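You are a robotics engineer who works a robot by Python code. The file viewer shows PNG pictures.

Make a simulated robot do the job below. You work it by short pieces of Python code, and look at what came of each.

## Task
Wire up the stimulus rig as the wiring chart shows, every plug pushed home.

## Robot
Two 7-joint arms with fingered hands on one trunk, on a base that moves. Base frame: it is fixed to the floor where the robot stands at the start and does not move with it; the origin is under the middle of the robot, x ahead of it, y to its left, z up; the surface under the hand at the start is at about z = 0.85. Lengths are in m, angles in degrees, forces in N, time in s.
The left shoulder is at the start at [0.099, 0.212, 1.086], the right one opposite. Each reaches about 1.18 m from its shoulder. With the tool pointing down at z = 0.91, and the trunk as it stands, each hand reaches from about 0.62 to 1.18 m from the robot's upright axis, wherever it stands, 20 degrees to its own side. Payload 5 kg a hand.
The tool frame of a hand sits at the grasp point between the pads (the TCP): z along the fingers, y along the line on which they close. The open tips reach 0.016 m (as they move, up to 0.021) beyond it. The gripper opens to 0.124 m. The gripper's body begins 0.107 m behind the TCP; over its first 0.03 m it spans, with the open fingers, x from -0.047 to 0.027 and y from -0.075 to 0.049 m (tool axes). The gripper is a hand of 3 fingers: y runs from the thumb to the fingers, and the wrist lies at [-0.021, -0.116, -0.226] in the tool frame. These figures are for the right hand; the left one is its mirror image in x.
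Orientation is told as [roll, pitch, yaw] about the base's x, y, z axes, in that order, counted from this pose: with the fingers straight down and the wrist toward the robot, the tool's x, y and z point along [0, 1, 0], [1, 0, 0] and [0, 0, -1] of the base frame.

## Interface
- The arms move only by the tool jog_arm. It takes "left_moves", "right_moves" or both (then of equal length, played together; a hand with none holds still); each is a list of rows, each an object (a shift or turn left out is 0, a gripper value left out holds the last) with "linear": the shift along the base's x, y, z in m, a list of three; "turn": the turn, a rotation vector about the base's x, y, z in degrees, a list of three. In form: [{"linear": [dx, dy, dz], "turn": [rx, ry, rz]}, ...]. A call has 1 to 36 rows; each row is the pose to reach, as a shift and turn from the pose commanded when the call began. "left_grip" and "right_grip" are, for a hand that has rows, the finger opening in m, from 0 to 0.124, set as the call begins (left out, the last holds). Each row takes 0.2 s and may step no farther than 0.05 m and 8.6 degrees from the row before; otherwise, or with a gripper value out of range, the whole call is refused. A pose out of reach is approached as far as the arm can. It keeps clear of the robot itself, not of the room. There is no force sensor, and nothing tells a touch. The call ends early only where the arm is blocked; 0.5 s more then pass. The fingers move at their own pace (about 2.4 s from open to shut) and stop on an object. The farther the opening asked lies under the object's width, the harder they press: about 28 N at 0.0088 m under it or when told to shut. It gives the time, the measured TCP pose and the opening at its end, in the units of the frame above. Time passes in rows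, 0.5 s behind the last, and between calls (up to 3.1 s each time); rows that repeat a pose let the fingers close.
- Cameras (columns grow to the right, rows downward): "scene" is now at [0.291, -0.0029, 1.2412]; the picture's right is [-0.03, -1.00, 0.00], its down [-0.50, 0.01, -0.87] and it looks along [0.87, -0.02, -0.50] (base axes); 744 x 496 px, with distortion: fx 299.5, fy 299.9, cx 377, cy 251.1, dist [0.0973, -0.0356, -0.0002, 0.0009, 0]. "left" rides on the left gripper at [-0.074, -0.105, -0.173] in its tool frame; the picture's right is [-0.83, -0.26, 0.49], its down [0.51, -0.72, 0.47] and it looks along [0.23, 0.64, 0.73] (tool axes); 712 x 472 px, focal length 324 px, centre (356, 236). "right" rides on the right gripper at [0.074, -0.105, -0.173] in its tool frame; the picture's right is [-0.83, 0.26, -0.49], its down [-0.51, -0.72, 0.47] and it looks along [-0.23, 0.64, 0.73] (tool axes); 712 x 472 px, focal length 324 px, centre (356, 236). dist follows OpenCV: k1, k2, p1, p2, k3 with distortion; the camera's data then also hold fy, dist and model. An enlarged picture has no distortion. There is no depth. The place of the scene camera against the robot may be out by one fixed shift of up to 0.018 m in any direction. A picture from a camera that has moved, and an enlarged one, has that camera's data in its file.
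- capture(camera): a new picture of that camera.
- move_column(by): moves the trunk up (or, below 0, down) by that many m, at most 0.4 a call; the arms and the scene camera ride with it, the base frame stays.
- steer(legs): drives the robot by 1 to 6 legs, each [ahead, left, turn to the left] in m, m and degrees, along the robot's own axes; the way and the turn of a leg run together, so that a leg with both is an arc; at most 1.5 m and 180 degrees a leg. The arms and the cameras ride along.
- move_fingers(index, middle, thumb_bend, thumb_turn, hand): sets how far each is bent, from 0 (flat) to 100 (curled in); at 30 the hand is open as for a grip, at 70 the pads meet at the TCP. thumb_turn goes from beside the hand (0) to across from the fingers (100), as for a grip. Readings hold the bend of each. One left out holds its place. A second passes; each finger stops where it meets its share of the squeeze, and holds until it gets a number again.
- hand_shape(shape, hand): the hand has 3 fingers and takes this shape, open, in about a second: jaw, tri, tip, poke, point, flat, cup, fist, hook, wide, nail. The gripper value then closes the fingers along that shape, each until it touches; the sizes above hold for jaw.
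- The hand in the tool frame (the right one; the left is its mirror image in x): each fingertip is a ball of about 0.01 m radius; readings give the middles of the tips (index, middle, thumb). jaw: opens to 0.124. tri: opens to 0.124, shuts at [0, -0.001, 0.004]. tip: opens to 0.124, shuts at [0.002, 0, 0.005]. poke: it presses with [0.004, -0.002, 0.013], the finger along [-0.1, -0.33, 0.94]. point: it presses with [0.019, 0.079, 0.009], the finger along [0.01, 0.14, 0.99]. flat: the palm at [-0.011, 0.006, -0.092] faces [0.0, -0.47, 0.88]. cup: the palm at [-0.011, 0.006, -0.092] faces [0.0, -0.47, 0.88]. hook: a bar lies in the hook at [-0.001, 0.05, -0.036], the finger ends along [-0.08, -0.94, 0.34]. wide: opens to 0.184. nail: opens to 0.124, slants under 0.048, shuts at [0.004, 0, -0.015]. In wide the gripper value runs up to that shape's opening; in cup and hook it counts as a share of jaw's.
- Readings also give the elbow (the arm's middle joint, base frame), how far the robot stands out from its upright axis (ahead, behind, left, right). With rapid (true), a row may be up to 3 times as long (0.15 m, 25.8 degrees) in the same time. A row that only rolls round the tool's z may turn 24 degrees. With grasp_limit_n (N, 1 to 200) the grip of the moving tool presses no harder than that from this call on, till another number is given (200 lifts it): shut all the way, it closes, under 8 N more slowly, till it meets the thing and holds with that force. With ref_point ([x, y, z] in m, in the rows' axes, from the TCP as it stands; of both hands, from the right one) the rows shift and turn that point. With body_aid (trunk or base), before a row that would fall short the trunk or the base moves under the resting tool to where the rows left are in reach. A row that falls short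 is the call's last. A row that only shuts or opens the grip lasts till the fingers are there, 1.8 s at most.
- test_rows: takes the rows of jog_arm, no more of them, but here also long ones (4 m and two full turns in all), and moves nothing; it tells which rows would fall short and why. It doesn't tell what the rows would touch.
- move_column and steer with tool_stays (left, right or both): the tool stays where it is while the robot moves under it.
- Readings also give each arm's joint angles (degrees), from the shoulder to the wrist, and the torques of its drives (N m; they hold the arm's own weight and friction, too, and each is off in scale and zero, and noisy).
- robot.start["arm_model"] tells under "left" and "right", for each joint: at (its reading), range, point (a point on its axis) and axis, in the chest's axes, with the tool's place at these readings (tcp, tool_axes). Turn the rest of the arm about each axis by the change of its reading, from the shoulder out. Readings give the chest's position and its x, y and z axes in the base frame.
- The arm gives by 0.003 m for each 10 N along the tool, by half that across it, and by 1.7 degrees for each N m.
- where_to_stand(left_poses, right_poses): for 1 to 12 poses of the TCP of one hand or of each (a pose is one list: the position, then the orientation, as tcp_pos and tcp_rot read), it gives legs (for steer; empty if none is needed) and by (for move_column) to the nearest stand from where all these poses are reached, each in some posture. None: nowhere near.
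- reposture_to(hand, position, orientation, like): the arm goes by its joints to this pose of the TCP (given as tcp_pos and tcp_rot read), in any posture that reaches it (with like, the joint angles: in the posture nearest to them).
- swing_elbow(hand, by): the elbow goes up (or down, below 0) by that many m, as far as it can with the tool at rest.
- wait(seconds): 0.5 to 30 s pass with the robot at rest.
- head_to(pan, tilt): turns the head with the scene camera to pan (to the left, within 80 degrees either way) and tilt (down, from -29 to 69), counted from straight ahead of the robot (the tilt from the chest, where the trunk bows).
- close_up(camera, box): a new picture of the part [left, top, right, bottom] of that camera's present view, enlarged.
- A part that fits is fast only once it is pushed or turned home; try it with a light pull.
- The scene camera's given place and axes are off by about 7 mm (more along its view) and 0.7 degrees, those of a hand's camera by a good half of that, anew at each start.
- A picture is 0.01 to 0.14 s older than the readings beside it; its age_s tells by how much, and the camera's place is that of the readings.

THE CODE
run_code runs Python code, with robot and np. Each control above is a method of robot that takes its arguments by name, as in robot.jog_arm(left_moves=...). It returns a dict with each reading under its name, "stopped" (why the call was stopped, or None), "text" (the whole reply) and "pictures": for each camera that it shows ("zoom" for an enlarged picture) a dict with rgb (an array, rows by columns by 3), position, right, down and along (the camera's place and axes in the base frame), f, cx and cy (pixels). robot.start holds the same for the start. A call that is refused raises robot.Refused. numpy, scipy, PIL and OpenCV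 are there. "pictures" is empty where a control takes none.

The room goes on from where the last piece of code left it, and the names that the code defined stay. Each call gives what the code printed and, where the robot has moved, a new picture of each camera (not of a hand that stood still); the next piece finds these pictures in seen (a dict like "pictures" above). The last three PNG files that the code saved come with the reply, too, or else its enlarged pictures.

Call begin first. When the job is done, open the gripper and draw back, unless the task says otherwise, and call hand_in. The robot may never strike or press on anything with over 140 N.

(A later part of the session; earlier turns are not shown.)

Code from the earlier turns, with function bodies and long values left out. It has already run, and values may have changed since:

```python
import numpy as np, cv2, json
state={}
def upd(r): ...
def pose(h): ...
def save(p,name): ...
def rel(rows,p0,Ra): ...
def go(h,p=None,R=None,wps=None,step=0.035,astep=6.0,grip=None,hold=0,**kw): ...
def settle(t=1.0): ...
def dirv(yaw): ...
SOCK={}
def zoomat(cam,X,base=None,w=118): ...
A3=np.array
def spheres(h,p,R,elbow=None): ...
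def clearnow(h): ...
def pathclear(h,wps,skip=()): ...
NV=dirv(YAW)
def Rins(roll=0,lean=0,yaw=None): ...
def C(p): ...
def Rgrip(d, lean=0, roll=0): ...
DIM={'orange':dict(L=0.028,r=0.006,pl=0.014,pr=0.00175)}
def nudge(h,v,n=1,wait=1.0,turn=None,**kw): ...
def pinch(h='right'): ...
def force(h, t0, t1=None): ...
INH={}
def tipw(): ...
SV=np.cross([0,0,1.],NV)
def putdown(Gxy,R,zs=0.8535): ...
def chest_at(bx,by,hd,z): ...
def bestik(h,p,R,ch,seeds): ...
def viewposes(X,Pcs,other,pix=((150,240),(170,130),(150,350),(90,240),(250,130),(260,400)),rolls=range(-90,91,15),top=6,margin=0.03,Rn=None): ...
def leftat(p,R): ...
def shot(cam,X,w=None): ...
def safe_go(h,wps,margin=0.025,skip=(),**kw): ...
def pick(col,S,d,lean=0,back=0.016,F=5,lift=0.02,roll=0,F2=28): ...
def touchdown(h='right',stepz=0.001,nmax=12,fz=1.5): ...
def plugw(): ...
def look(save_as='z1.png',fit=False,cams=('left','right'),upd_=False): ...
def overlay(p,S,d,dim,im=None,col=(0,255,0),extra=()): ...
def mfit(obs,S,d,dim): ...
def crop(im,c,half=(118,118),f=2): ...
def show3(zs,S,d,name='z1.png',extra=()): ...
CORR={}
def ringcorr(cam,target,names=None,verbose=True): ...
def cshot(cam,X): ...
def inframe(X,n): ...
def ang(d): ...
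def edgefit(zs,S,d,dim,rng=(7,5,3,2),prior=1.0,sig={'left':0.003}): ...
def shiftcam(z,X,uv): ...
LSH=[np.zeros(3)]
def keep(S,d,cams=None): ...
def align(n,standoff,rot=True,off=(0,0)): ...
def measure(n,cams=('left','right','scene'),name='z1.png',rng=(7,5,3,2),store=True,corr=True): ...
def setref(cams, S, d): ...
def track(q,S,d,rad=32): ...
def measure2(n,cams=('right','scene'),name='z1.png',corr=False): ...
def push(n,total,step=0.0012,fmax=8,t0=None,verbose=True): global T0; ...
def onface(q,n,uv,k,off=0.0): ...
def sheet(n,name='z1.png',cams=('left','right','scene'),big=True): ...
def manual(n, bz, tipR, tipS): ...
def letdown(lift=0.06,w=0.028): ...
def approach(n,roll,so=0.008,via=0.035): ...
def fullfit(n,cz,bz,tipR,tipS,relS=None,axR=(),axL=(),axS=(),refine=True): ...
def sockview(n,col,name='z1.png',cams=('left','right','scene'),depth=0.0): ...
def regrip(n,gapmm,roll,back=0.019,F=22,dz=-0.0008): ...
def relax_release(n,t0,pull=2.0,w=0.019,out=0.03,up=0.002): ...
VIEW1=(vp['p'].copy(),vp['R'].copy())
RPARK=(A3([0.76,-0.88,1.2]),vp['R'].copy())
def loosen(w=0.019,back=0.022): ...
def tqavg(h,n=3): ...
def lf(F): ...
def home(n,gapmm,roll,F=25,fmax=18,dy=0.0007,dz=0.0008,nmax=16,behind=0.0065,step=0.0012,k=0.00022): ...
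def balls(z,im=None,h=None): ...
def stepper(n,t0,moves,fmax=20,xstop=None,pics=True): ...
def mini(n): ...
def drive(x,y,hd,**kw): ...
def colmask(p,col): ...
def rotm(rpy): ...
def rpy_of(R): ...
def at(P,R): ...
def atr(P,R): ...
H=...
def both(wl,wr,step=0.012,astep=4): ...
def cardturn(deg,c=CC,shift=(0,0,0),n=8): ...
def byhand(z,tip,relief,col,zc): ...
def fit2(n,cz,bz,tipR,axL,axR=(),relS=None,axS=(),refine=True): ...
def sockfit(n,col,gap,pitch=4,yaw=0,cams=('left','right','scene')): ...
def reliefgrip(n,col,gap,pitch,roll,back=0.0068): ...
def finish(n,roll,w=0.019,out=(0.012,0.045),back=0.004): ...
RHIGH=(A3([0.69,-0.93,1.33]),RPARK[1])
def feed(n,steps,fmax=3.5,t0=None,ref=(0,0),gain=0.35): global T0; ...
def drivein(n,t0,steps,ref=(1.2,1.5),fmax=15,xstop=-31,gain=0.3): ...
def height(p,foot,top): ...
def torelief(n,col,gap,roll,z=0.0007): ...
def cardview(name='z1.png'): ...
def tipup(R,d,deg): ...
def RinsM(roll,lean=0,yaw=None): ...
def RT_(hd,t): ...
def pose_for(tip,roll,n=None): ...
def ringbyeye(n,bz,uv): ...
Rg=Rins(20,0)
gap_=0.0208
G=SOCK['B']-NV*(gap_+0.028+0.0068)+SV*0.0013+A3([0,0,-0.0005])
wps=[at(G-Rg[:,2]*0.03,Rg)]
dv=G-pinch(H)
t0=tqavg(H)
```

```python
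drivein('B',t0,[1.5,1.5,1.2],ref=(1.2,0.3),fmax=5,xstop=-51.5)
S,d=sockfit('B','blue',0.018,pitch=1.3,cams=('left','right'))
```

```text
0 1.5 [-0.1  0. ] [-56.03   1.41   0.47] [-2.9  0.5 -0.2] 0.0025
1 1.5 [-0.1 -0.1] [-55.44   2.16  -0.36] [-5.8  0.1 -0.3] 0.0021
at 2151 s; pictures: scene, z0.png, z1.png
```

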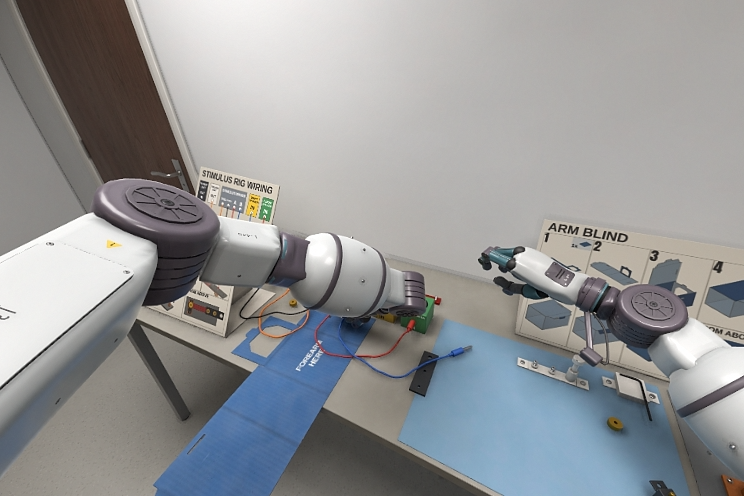

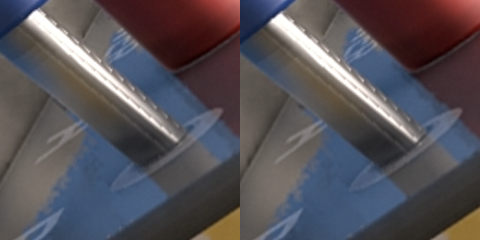

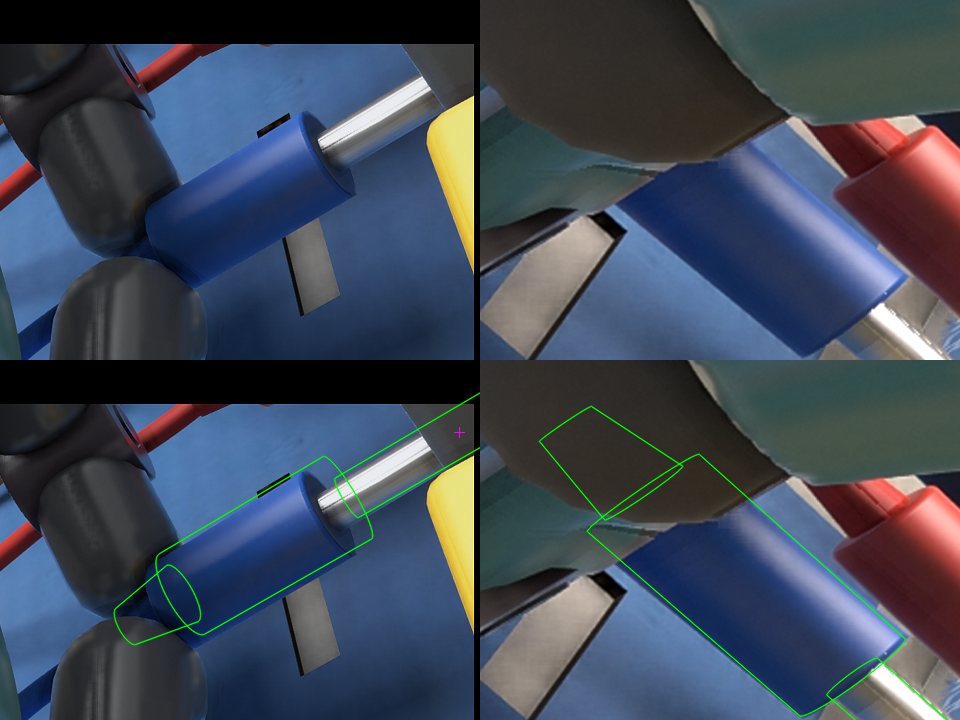

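```python
nudge(H,-NV*0.002,wait=0.5); print(lf(force(H,t0,tqavg(H,2))),inframe(pinch(H),'B'))
CORR['left']=pose(H)[1]@LSH[0]
ims=[]
for c in ('left','right'):
    z=zoomat(c,(SOCK['A']+SOCK['B'])/2-NV*0.02,w=130 if c=='left' else 90)
    q=C(z); im=np.asarray(z['rgb']).astype(np.uint8).copy()
    zz=dict(q); zz['rgb']=im
    im=overlay(zz,SOCK['A'],NV,DIM['red'],extra=[SOCK['A']]); zz['rgb']=im
    im=overlay(zz,SOCK['B']-NV*0.018,NV,DIM['blue'],extra=[SOCK['B']])
    ims.append(im); print(im.shape)
save(ims[0],'z0.png'); save(ims[1],'z1.png')
print(CORR)
```

```text
[-2.2  0.3  0.4] [-55.03   1.89   0.13]
(472, 712, 3)
(472, 712, 3)
{'right': array([ 0.0011, -0.0003,  0.0001]), 'scene': array([0., 0., 0.]), 'left': array([-0.0013, -0.0002, -0.    ])}
at 2153 s; pictures: scene, z0.png, z1.png
```

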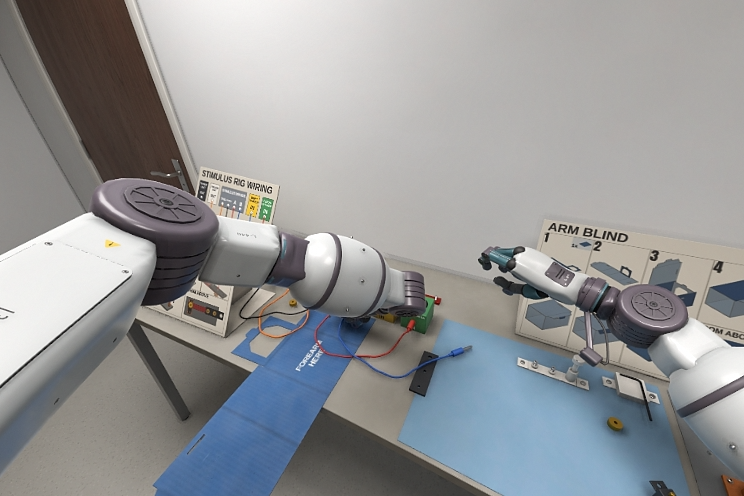

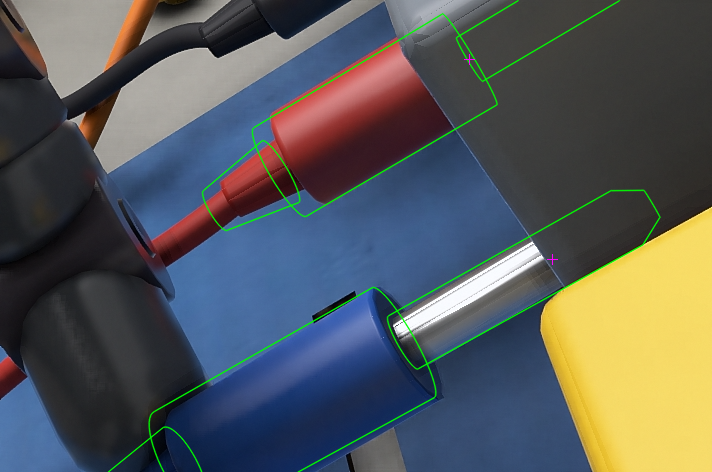

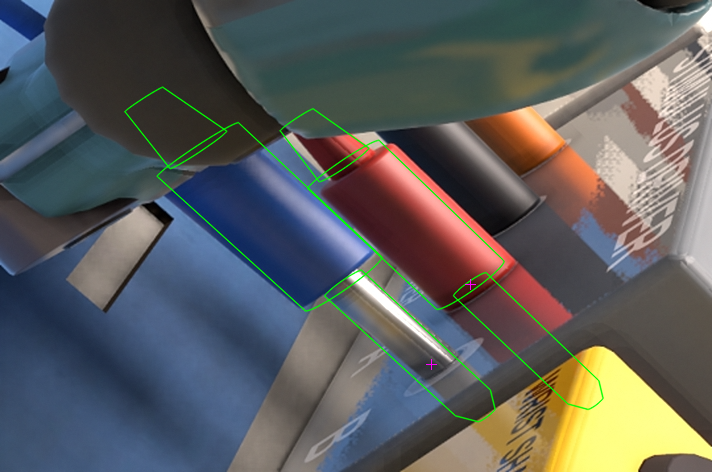

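```python
upd(robot.jog_arm(left_moves=[{}]*4,left_grip=0.013)); settle(0.5)
print(inframe(pinch(H),'B'))
G=SOCK['B']-NV*0.0558+SV*0.0012+A3([0,0,-0.0016])
dv=G-pinch(H); nudge(H,dv,wait=1.5); print(inframe(pinch(H),'B'))
dv=G-pinch(H)
if np.linalg.norm(dv)>0.001: nudge(H,dv*0.5,wait=1.0); print(inframe(pinch(H),'B'))
t0=tqavg(H)
upd(robot.jog_arm(left_moves=[{}]*8,left_grip=0.0,grasp_limit_n=5)); settle(0.5)
print(state['left_grip_width'],inframe(pinch(H),'B'),lf(force(H,t0,tqavg(H,2))))
S,d=sockfit('B','blue',0.0205,pitch=2,cams=('left','right'))
```

```text
[-55.12   2.53   0.54]
[-56.5   -1.01  -1.46]
[-55.35   0.6   -2.26]
0.0019 [-55.19   0.65  -2.06] [-1.1  0.   0.6]
at 2164 s; pictures: scene, left, z1.png
```

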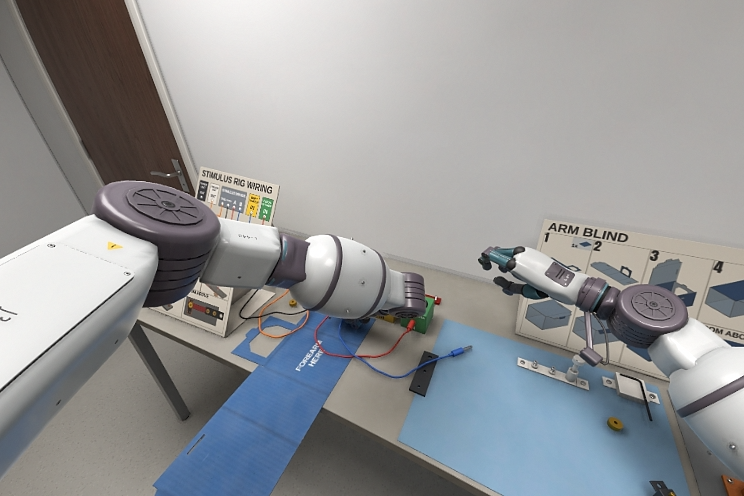

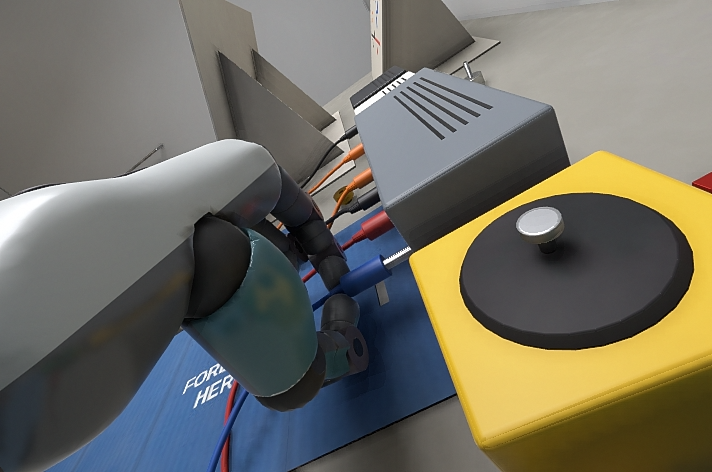

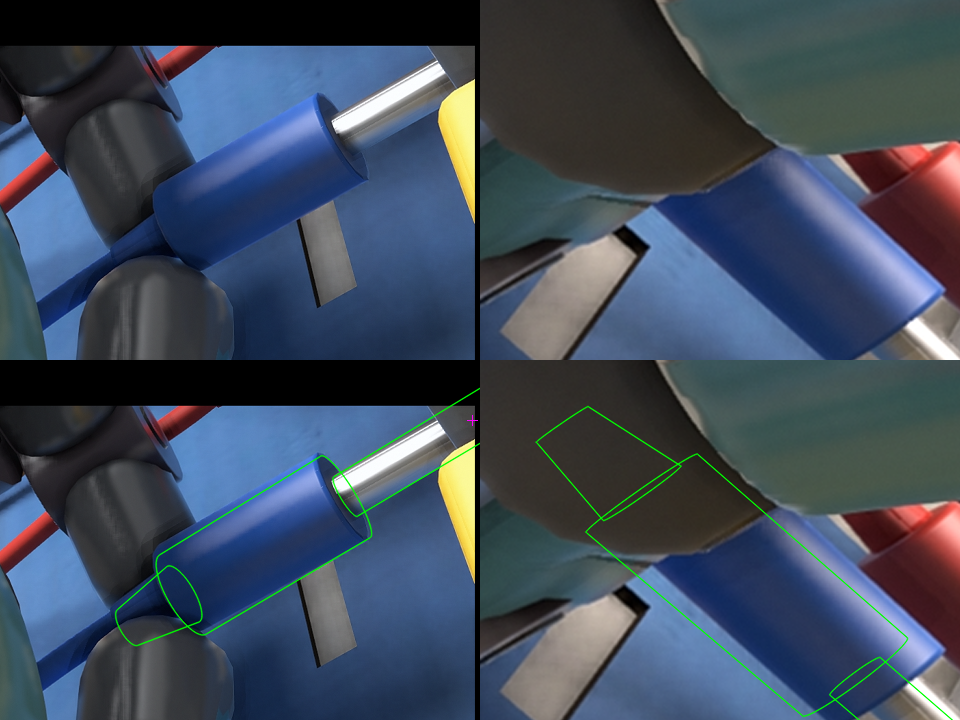

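```python
def repinch(n,x,y,z,w=0.013,F=5,gap=0.0205,col='blue'):
    global t0
    upd(robot.jog_arm(left_moves=[{}]*4,left_grip=w)); settle(0.5)
    G=SOCK[n]+NV*x/1000+SV*y/1000+A3([0,0,z/1000])
    for k in range(4):
        dv=G-pinch(H)
        if np.linalg.norm(dv)<0.0008 : break
        nudge(H,dv*(0.8 if k==0 else 0.5),wait=1.5); print(inframe(pinch(H),n))
    zf=cshot('right',SOCK[n]-NV*(gap+0.018)); zl=cshot('left',SOCK[n]-NV*(gap+0.018))
    t0=tqavg(H)
    upd(robot.jog_arm(left_moves=[{}]*8,left_grip=0.0,grasp_limit_n=F)); settle(0.5)
    print(state['left_grip_width'],inframe(pinch(H),n),lf(force(H,t0,tqavg(H,2))))
    zf2=cshot('right',SOCK[n]-NV*(gap+0.018)); zl2=cshot('left',SOCK[n]-NV*(gap+0.018))
    S=SOCK[n]-NV*gap
    rows=[]
    for pair in ((zl,zf),(zl2,zf2)):
        cz=show3([z for z in pair if z is not None],S-NV*0.012,NV,name='_tmp.jpg')
        rows.append(np.hstack([overlay(z,S,NV,DIM[col],extra=[SOCK[n]]) for z in cz])[20:380])
    save(np.vstack(rows),'z1.png')
repinch('B',-55.6,1.2,-0.7)
```

```text
[-56.43   0.53  -1.33]
[-56.43   0.53  -1.33]
[-54.75   0.    -0.53]
[-54.76   0.1   -0.53]
0.001 [-54.2   -0.61  -1.66] [-1.2  0.7 -0.2]
at 2180 s; pictures: scene, z1.png
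```

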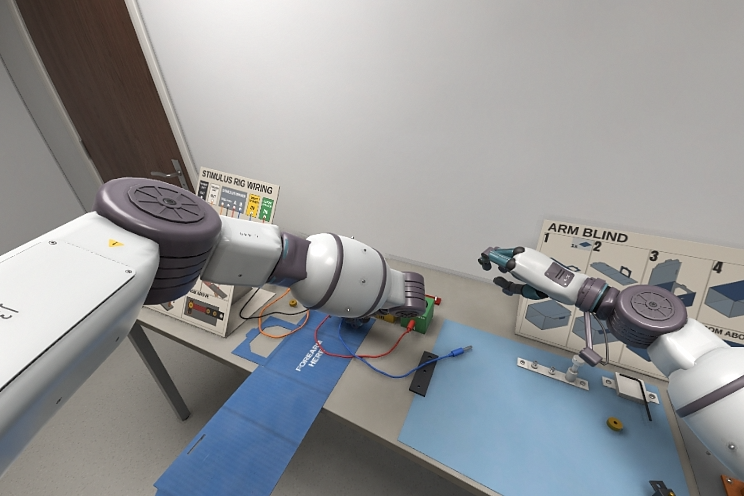

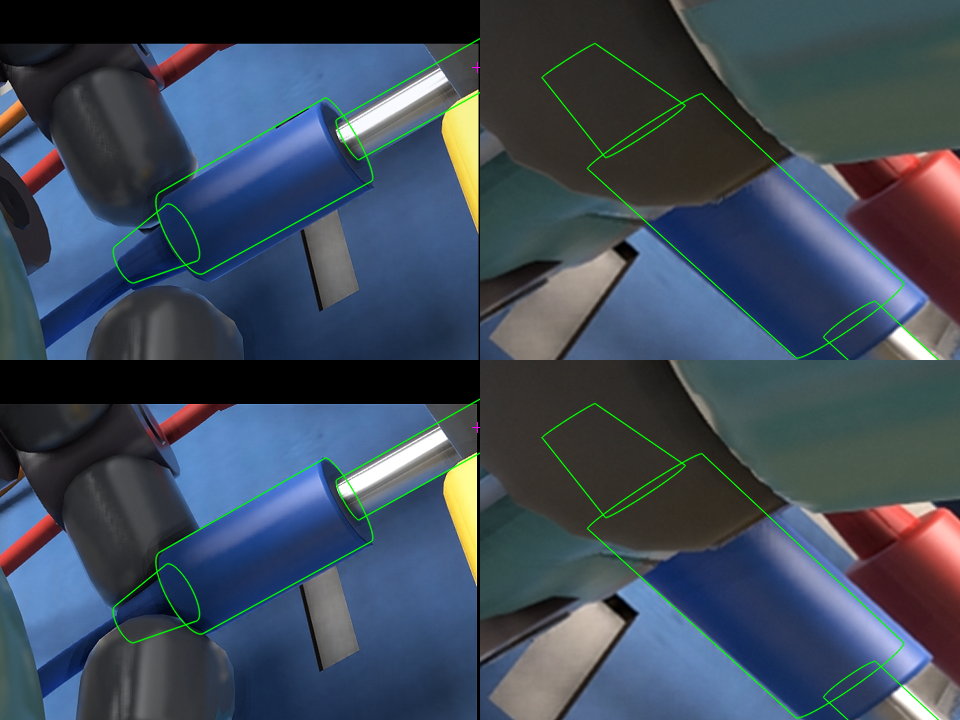

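```python
repinch('B',-55.8,1.2,1.3)
```

```text
[-56.37   2.79  -0.01]
[-56.54   1.37   1.39]
0.0015 [-56.34  -0.58   1.5 ] [-1.3 -0.3  0. ]
at 2191 s; pictures: scene, z1.png
```

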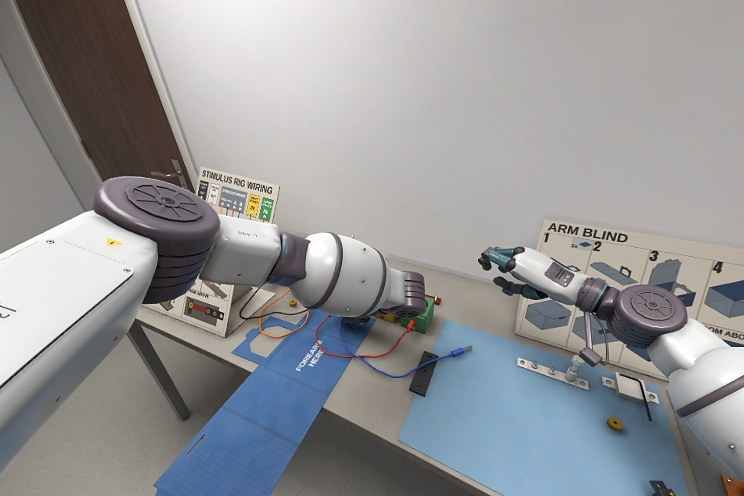

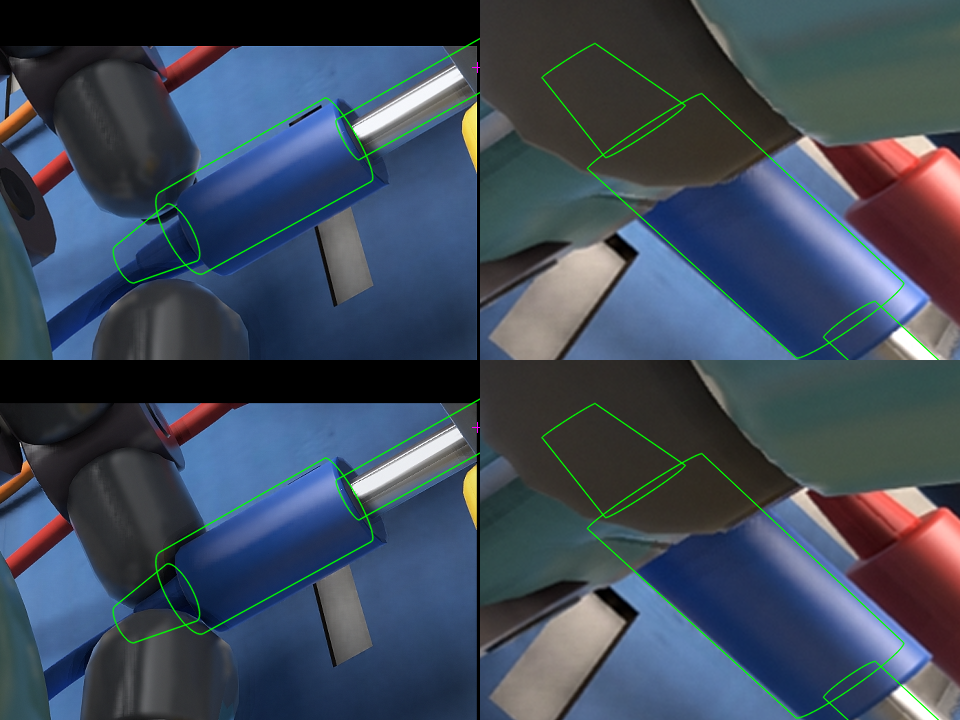

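```python
upd(robot.jog_arm(left_moves=[{}]*4,left_grip=0.0,grasp_limit_n=12)); settle(0.5)
print(state['left_grip_width'],inframe(pinch(H),'B'),lf(force(H,t0,tqavg(H,2))))
drivein('B',t0,[1.5,1.5,2,2,2,2,2],ref=(0.6,1.2),fmax=14.5,xstop=-32,gain=0.15)
S,d=sockfit('B','blue',0.016,pitch=0,cams=('left','right'))
```

```text
0.0008 [-56.39  -0.19   1.64] [-0.9 -0.4 -0.3]
0 1.5 [ 0.1 -0.1] [-55.15  -0.25   1.39] [-2.3  0.1 -0.7] 0.0006
1 1.5 [ 0.1 -0. ] [-54.48   0.64   1.94] [-4.6 -1.1  0. ] 0.0006
2 2 [-0.  -0.1] [-54.02   0.97   0.94] [-6.8 -0.8 -0.6] 0.0006
3 2 [-0.1  0. ] [-50.86   2.     2.04] [-6.3 -0.8 -1.1] 0.0006
4 2 [-0.2 -0.1] [-49.42   0.53   1.34] [-6.2 -2.2  0. ] 0.0007
5 2 [ 0. -0.] [-49.04   0.51   1.43] [-9.4 -3.1  0.3] 0.0007
6 2 [ 0. -0.] [-48.02   2.04   3.05] [-13.8  -3.4  -1.2] 0.0006
at 2204 s; pictures: scene, left, z0.png, z1.png
```

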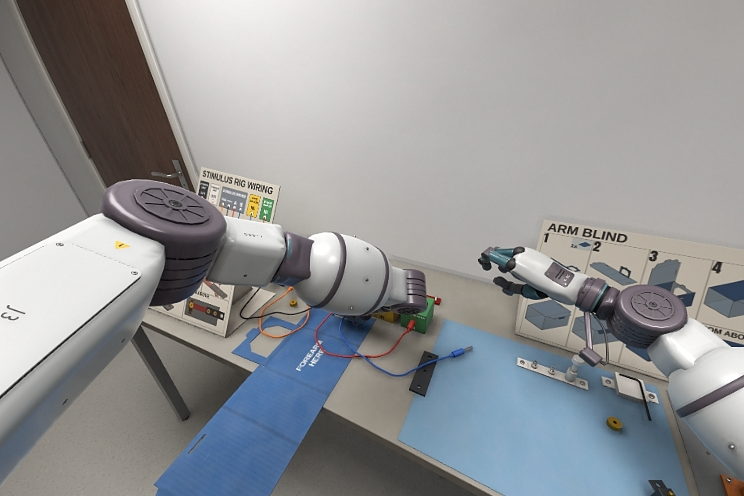

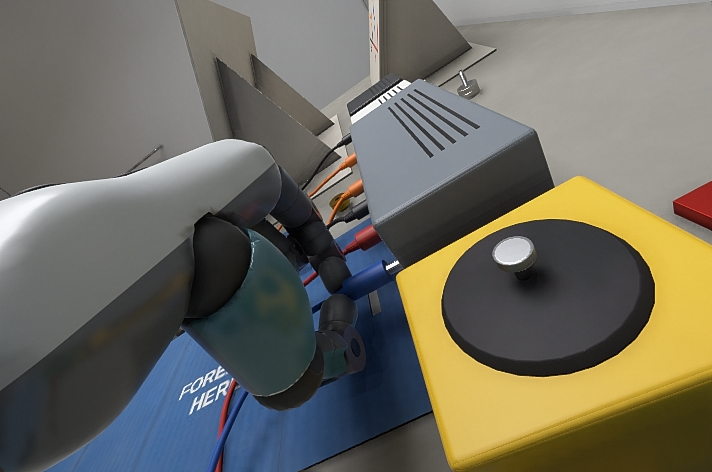

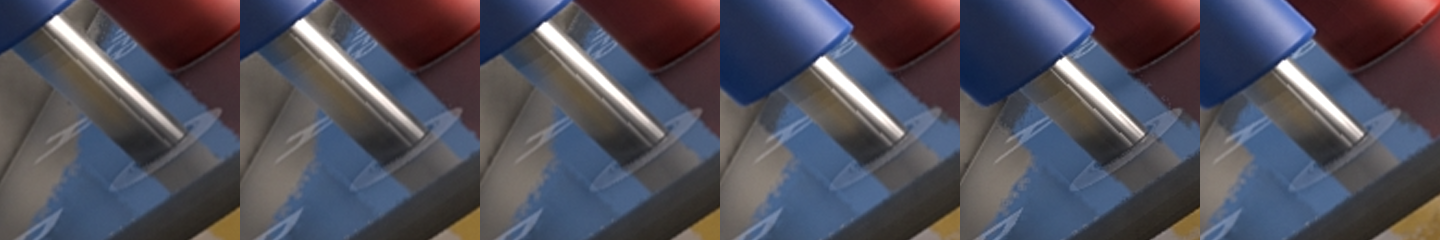

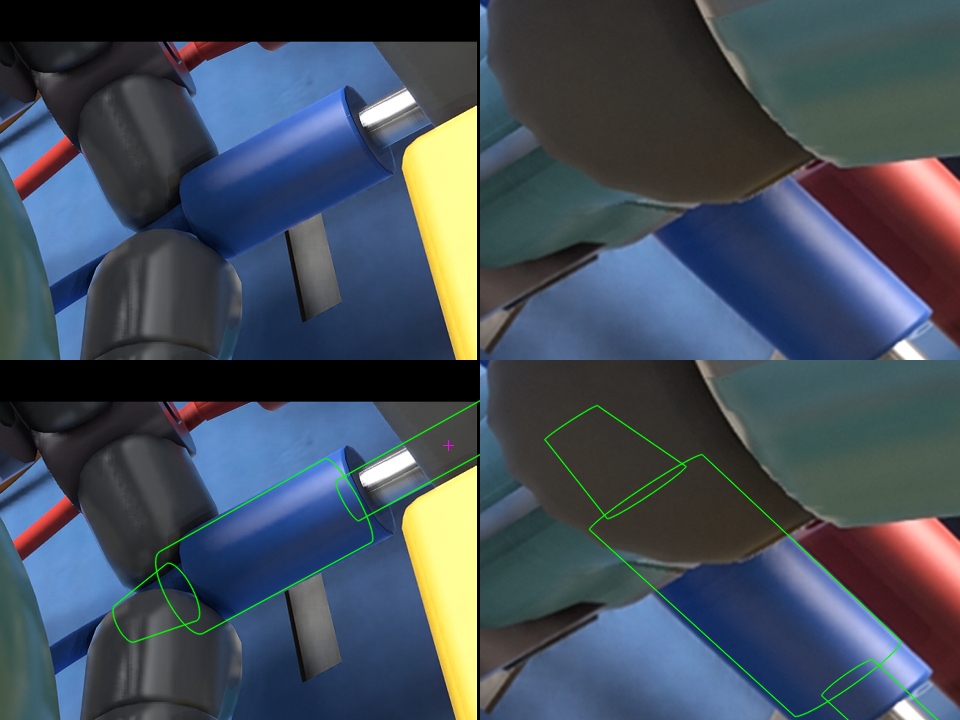

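```python
ims=[]
for dv in [(0,-0.8,-0.3),(0,-0.8,-0.3)]:
    nudge(H,(NV*dv[0]+SV*dv[1]+A3([0,0,dv[2]]))/1000,wait=0.5); Fv=force(H,t0,tqavg(H,3)); print(dv,inframe(pinch(H),'B'),lf(Fv),state['left_grip_width']); ims.append(mini('B'))
save(np.hstack(ims),'z0.png')
```

```text
(0, -0.8, -0.3) [-48.14   0.03   1.35] [-12.4  -2.3  -0.6] 0.0007
(0, -0.8, -0.3) [-47.93  -0.06   1.35] [-12.  -2.  -0.] 0.0007
at 2209 s; pictures: scene, z0.png
```

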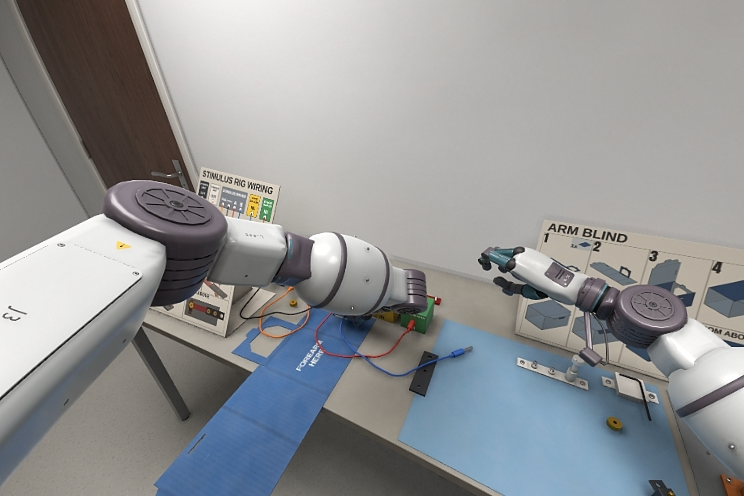

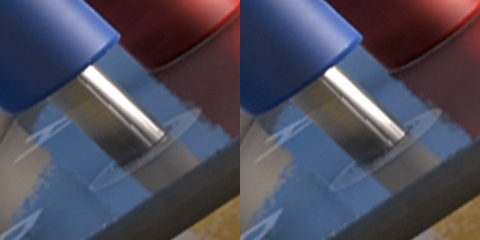

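```python
za=zoomat('left',pinch(H)+SV*0.015,w=220); zb=zoomat('right',pinch(H)+NV*0.01,w=200)
save(za['rgb'],'z0.png'); save(zb['rgb'],'z1.png'); print(clearnow('left'))
P_,r_=spheres(H,*pose(H),state['left_elbow'])
for i in range(12): print(i,inframe(P_[i],'B'),r_[i])
```

```text
{'table': (0.011, 2), 'boxes': (0.031, 4), 'clutter': (0.207, 13)}
0 [-46.81  15.64   6.78] 0.0105
1 [-48.65 -15.7   -3.63] 0.0105
2 [-52.55 -46.04  -5.17] 0.014
3 [-46.95  35.52  19.38] 0.012
4 [-46.17  44.43  50.33] 0.013
5 [-67.02  29.03  33.93] 0.012
6 [-54.75 -65.52  33.48] 0.017
7 [-56.91 -74.89  61.98] 0.026
8 [-45.34   4.27  93.15] 0.02
9 [-72.34  -2.22  95.95] 0.02
10 [-62.2  -56.02  97.61] 0.038
11 [-64.16 -97.48 109.05] 0.04
at 2209 s; pictures: z0.png, z1.png
```

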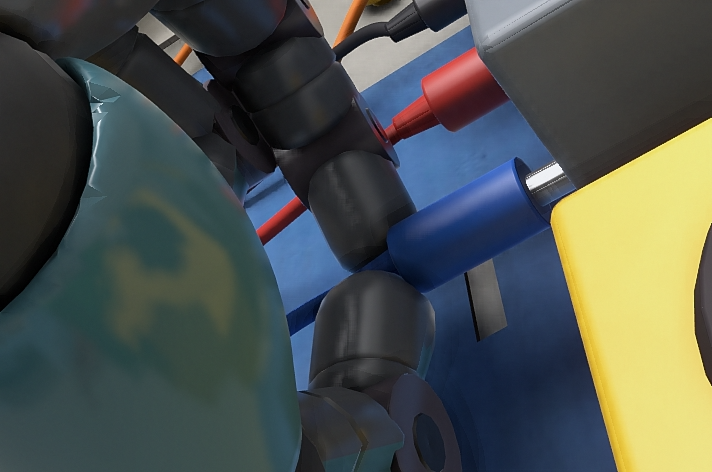

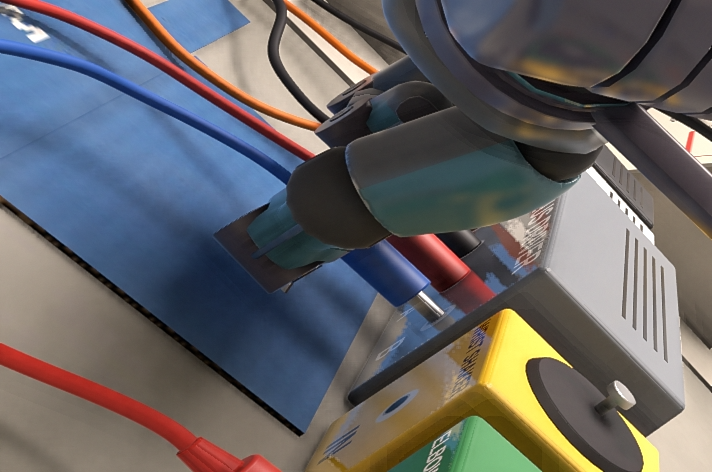

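```python
nudge(H,-SV*0.0006,wait=0)
drivein('B',t0,[1.0,1.0,1.2,1.5,2,2,2,2,1.5,1.2],ref=(-0.3,1.0),fmax=16.5,xstop=-33,gain=0.15)
```

```text
0 1.0 [-0.1 -0.1] [-47.3    0.91   1.85] [-11.6  -1.4  -0.2] 0.0007
1 1.0 [-0.2 -0.1] [-46.87  -0.25   1.55] [-12.1  -0.6  -1.3] 0.0007
2 1.2 [-0.  -0.1] [-44.31   0.11   0.86] [-12.   -1.4   0.1] 0.0007
3 1.5 [-0.1  0. ] [-41.39   0.59   1.88] [-11.4  -0.3   0.2] 0.0007
4 2 [-0.1 -0.1] [-40.43  -0.02   0.98] [-10.5   0.4  -0.1] 0.0007
5 2 [-0.  0.] [-38.53   0.05   1.08] [-10.4   0.2  -0.4] 0.0006
6 2 [-0.1 -0. ] [-35.54   1.23   0.98] [-9.6  0.7 -1.1] 0.0006
7 2 [-0.2  0. ] [-36.17   0.27   1.59] [-14.2  -0.8  -0.7] 0.0005
8 1.5 [-0.1 -0.1] [-35.93   0.13   1.5 ] [-16.6   0.1  -1.7] 0.0005
at 2223 s; pictures: scene, left, z0.png
```

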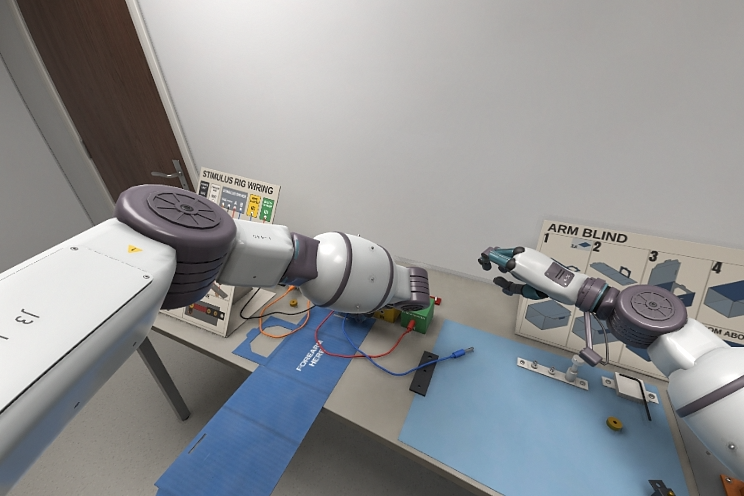

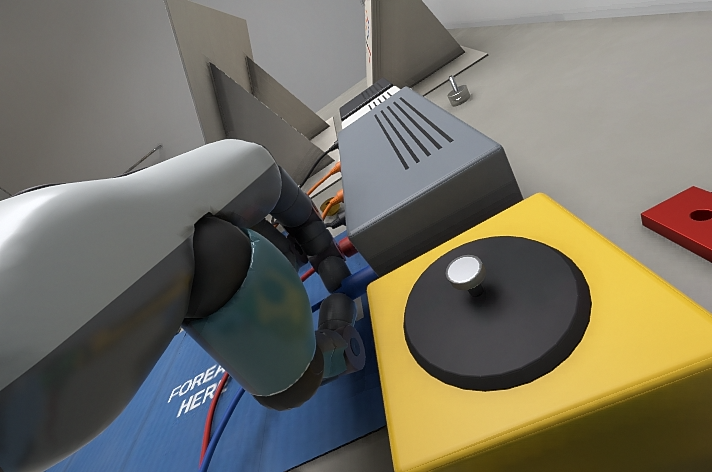

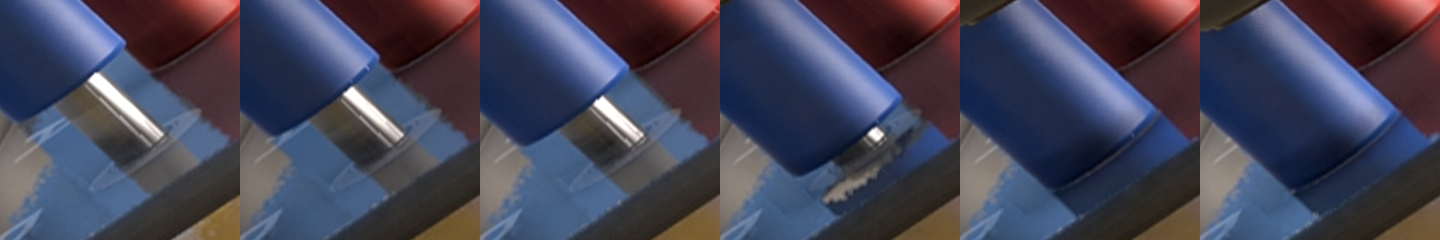

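```python
INH['col']='blue'
finish('B',20,w=0.021,out=(0.012,0.06))
cz=sockview('B','blue')
zb=zoomat('right',(SOCK['A']+SOCK['B'])/2-NV*0.012,w=90); save(zb['rgb'],'z0.png')
```

```text
light pull [4.1 1.  0.2]
at 2241 s; pictures: scene, left, z1.png, z0.png
```

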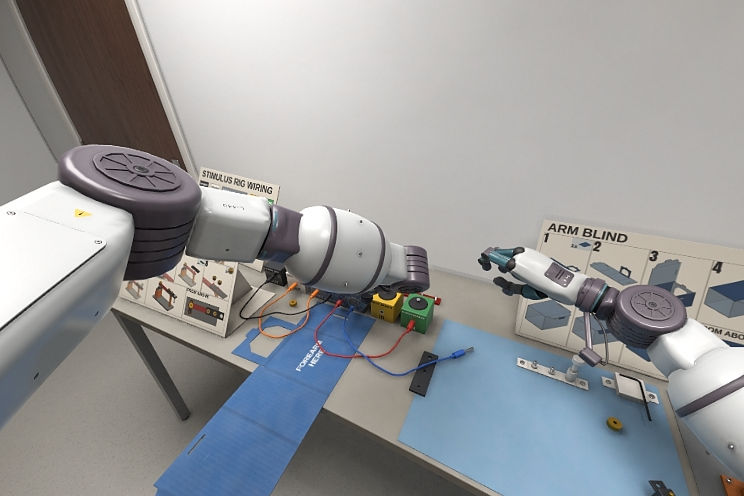

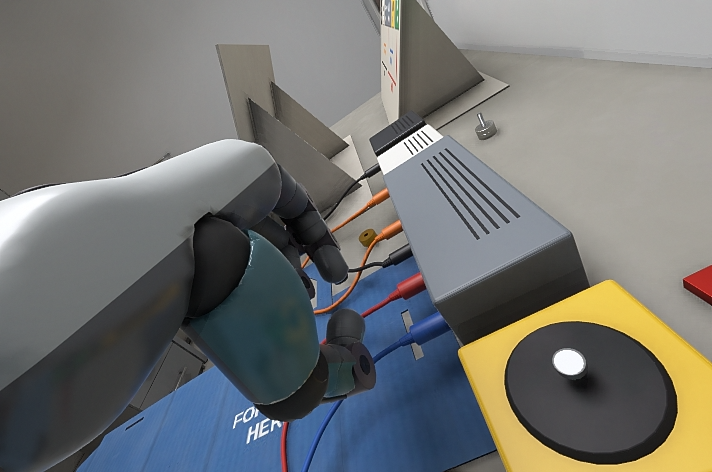

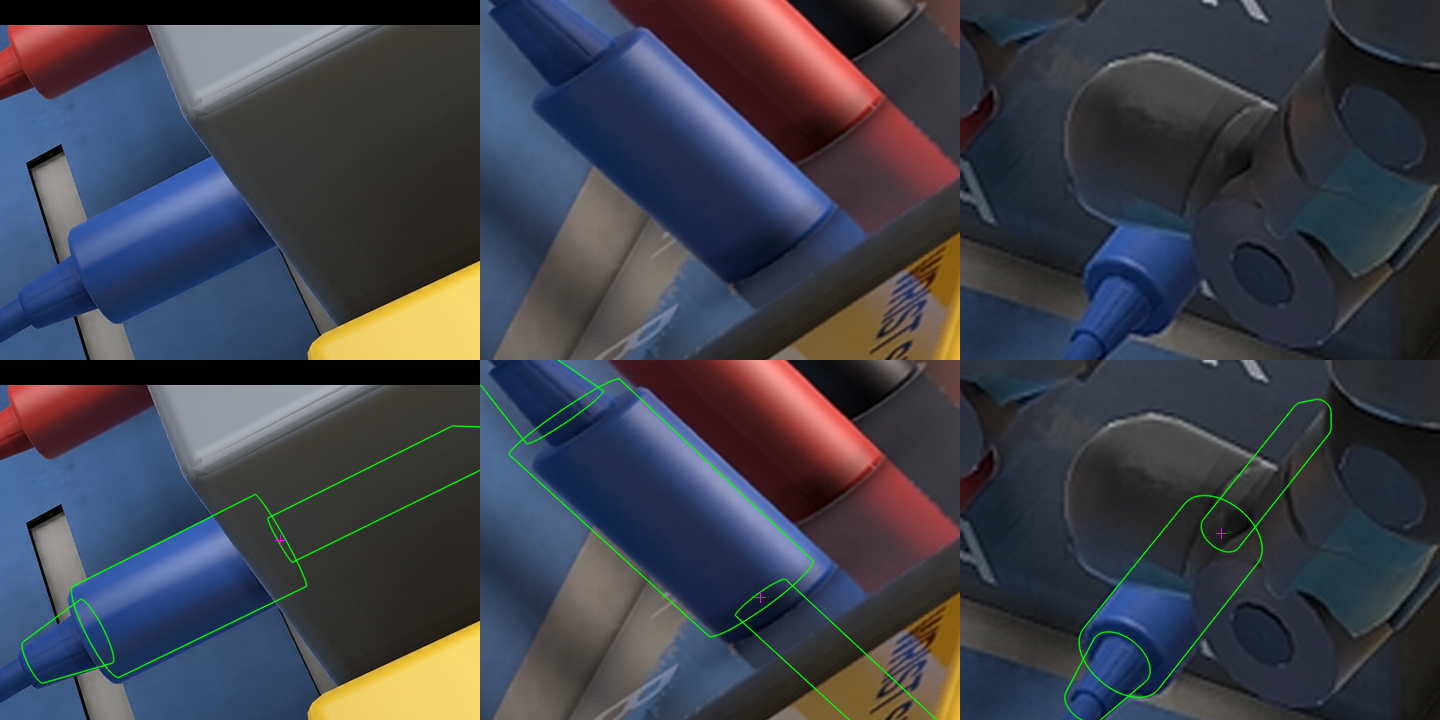

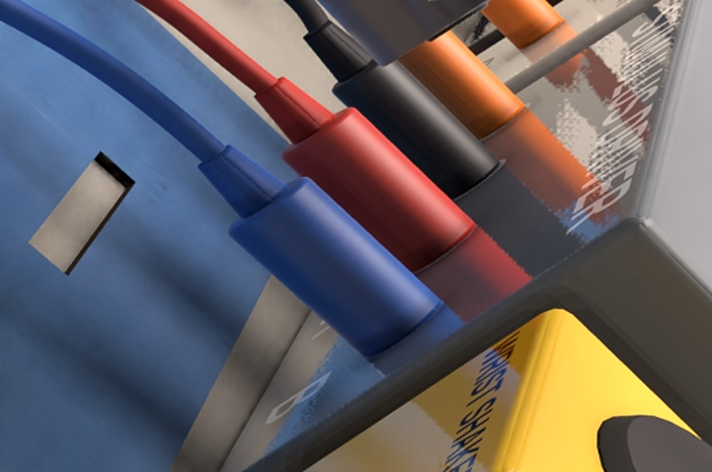

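```python
print(RPARK[0],rpy_of(RPARK[1]),VIEW1[0],rpy_of(VIEW1[1]),RHIGH)
upd(robot.swing_elbow(hand='right',by=0.08)); print(state['right_elbow'],clearnow('right'))
wr=[(A3([0.78,-0.90,1.16]),pose('right')[1]),(A3([0.66,-1.10,1.30]),RPARK[1])]
print(pathclear('right',wr))
p0,Ra=pose('right'); r=robot.test_rows(right_moves=rel([(A3(p,float),R) for p,R in wr],p0,Ra)); print(r['text'][:400])
```

```text
[ 0.76 -0.88  1.2 ] [-36.6 -49.3  93.7] [ 0.8249 -0.5732  1.0363] [-36.6 -49.3  93.7] (array([ 0.69, -0.93,  1.33]), array([[-0.8297, -0.0416,  0.5566],
       [ 0.4003,  0.6506,  0.6454],
       [-0.3889,  0.7583, -0.5232]]))
[0.3985, -1.3121, 1.0985] {'clutter2': (0.066, 20), 'clutter': (0.093, 14), 'blind': (0.132, 2)}
(0.102, 'clutter', 14, [0.816, -0.783, 1.065])
every row is in reach
right fingertips at the last pose, as now bent (base frame): [[0.647, -1.093, 1.322], [0.64, -1.145, 1.332], [0.65, -1.125, 1.29]]
at 2242 s; pictures: scene
```

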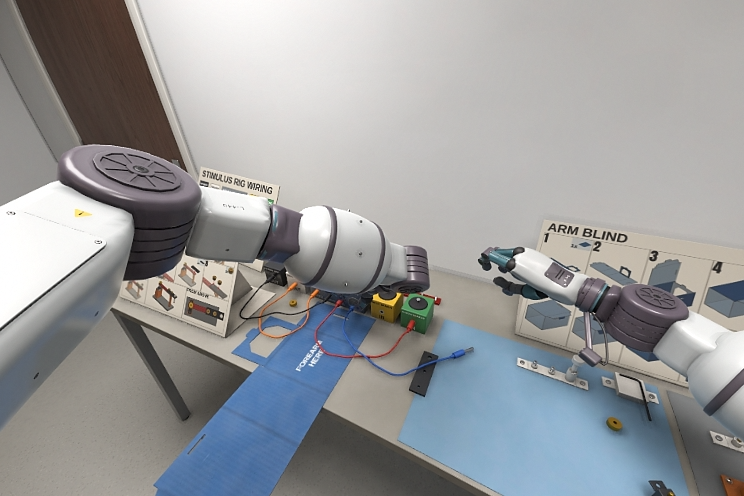

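```python
safe_go('right',wr,margin=0.03); settle(0.5)
print(state['right_elbow'],clearnow('right'))
zs=zoomat('scene',A3([0.76,-0.74,0.858]),w=90); save(zs['rgb'],'z0.png')
Xp=A3([0.765,-0.745,0.858])
Rg=Rgrip(dirv(-50))
wps=[at([0.72,-0.46,1.0],Rins(10,0)),at([0.72,-0.62,1.0],Rins(0,0,-30)),at(Xp+A3([-0.01,0.005,0.085]),Rg)]
print(pathclear(H,wps))
p0,Ra=pose(H); r=robot.test_rows(left_moves=rel([(A3(p,float),R) for p,R in wps],p0,Ra)); print(r['text'][:400])
```

```text
[0.1898, -1.4258, 1.1088] {'table': (0.213, 22), 'clutter2': (0.24, 19), 'clutter': (0.342, 19)}
(0.034, 'boxes', 3, [0.742, -0.701, 0.945])
every row is in reach
left fingertips at the last pose, as now bent (base frame): [[0.771, -0.728, 0.942], [0.741, -0.73, 0.985], [0.737, -0.754, 0.944]]
at 2246 s; pictures: scene, right, z0.png
```

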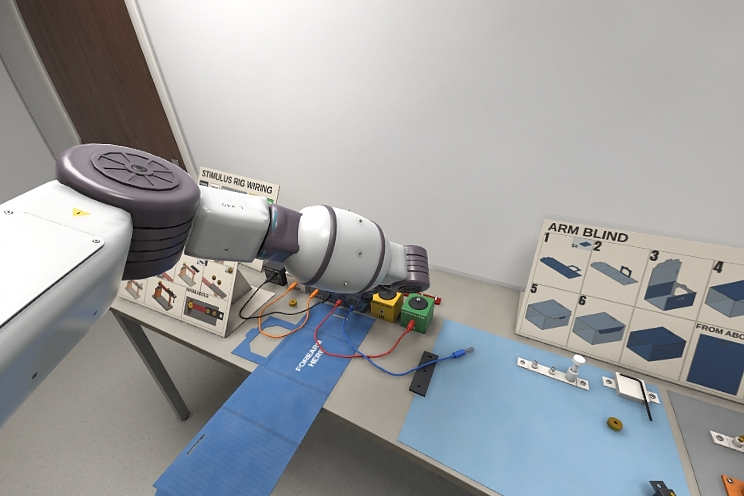

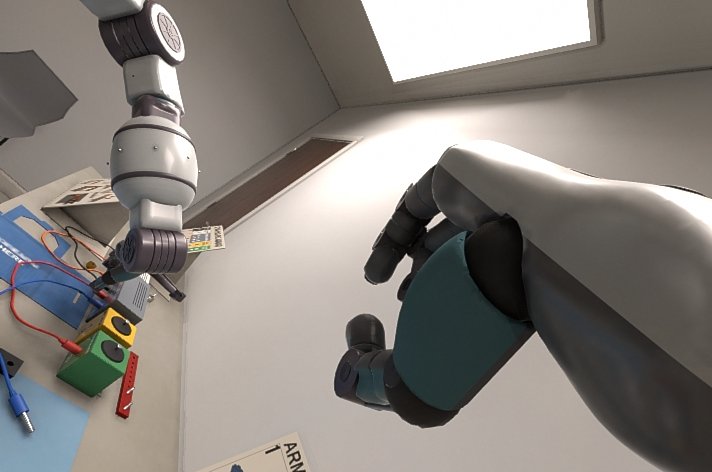

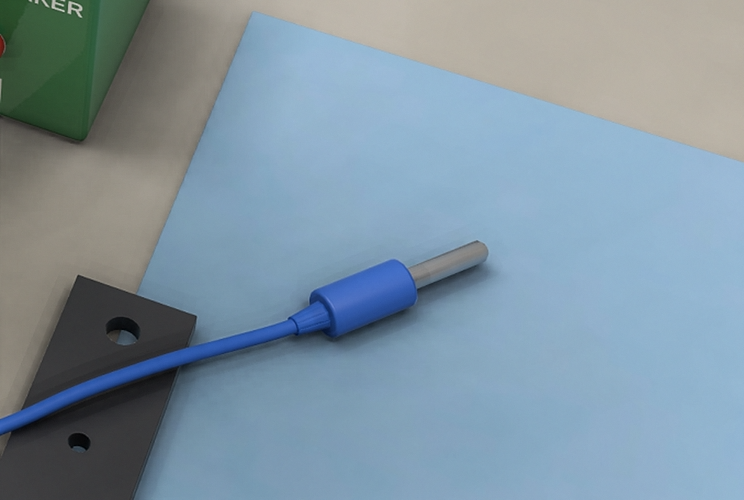

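```python
S_,d_,ov=byhand(zs,(487,250),(294,326),'blue',0.858)
Rg=Rgrip(d_); G=S_-d_*0.017
wps=[at([0.72,-0.46,1.0],Rins(10,0)),at([0.71,-0.62,1.0],Rins(0,0,-30)),at([0.73,-0.72,0.98],Rg),at(G+A3([0,0,0.055]),Rg)]
print(pathclear(H,wps), pathclear(H,wps+[at(G+A3([0,0,0.008]),Rg)],skip=('table',)))
safe_go(H,wps,margin=0.02,grip=0.024); settle(1.5)
print(state['left_joint angles'],state['left_elbow'],clearnow(H))
z=zoomat('left',S_-d_*0.005,w=150); save(np.hstack([z['rgb'],overlay(z,S_,d_,DIM['blue'])]),'z1.png')
```

```text
len 0.0678 want 0.0675 [ 0.7527 -0.7503  0.858 ] yaw -46.4
(0.034, 'boxes', 4, [0.738, -0.735, 0.898]) (0.03, 'boxes', 4, [0.738, -0.735, 0.874])
[111.9, 6.4, -114.1, 89.6, 57.0, -82.7, 120.3] [0.4489, -0.4397, 1.3024] {'boxes': (0.036, 4), 'table': (0.052, 0), 'clutter': (0.077, 2)}
at 2251 s; pictures: scene, left, z1.png
```

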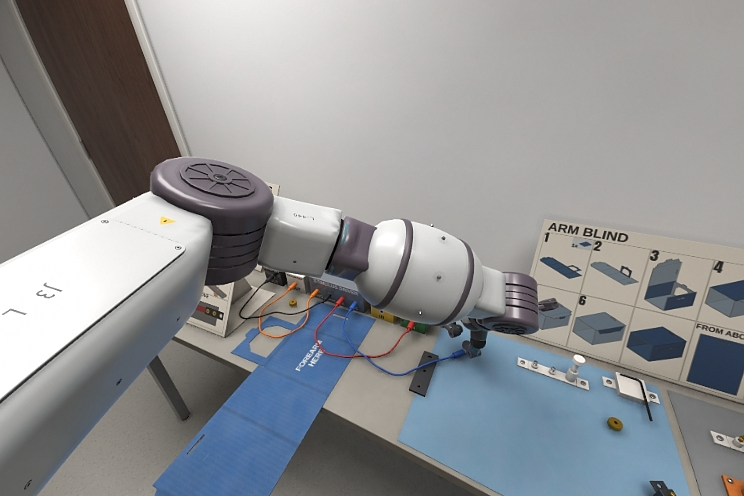

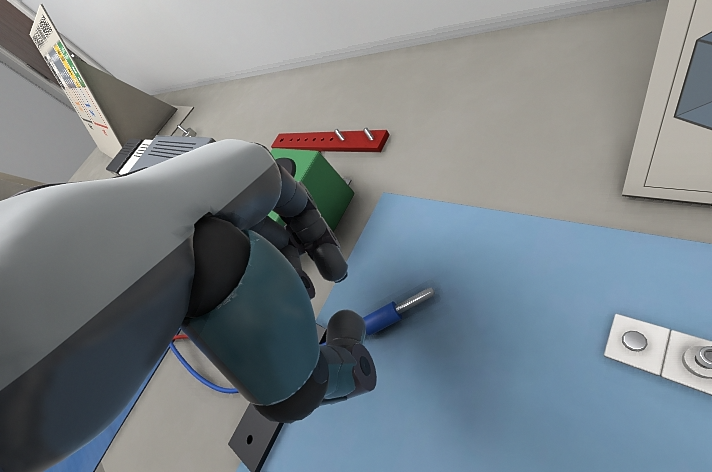

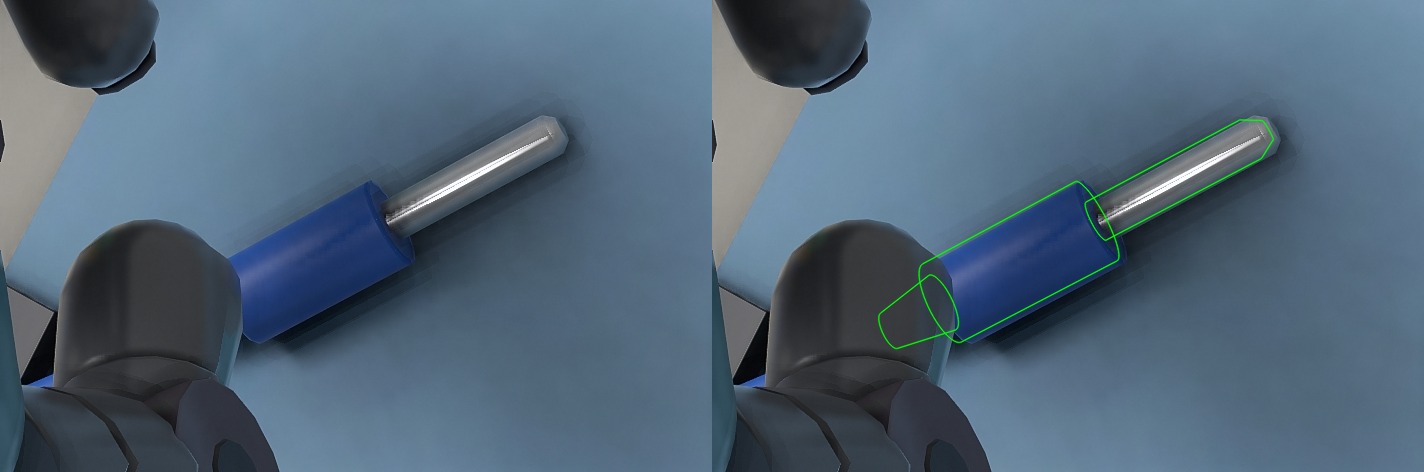

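```python
pick('blue',S_+d_*0.0007,d_,back=0.017,F=5,F2=None,lift=0.021)
INH['s']=INH['s']+A3([-0.001,0,0.0005])
S,d=plugw(); CORR['left']=pose(H)[1]@LSH[0]
zs=[cshot(c,S-d*0.004) for c in ('left','scene','right')]; zs=[z for z in zs if z is not None]
cz=show3(zs,S,d,name='_tmp.jpg')
save(np.vstack([np.hstack([z['rgb'] for z in cz]),np.hstack([overlay(z,S,d,DIM['blue']) for z in cz])]),'z1.png')
print(pinch(H))
```

```text
touch at [ 0.742  -0.7399  0.863 ] [2.9 0.2 3.2]
width 0.0078 in hand [-0.0199 -0.0011 -0.0116] [-1.      0.0038  0.0052]
[ 0.7398 -0.742   0.8822]
at 2265 s; pictures: scene, left, z1.png
```

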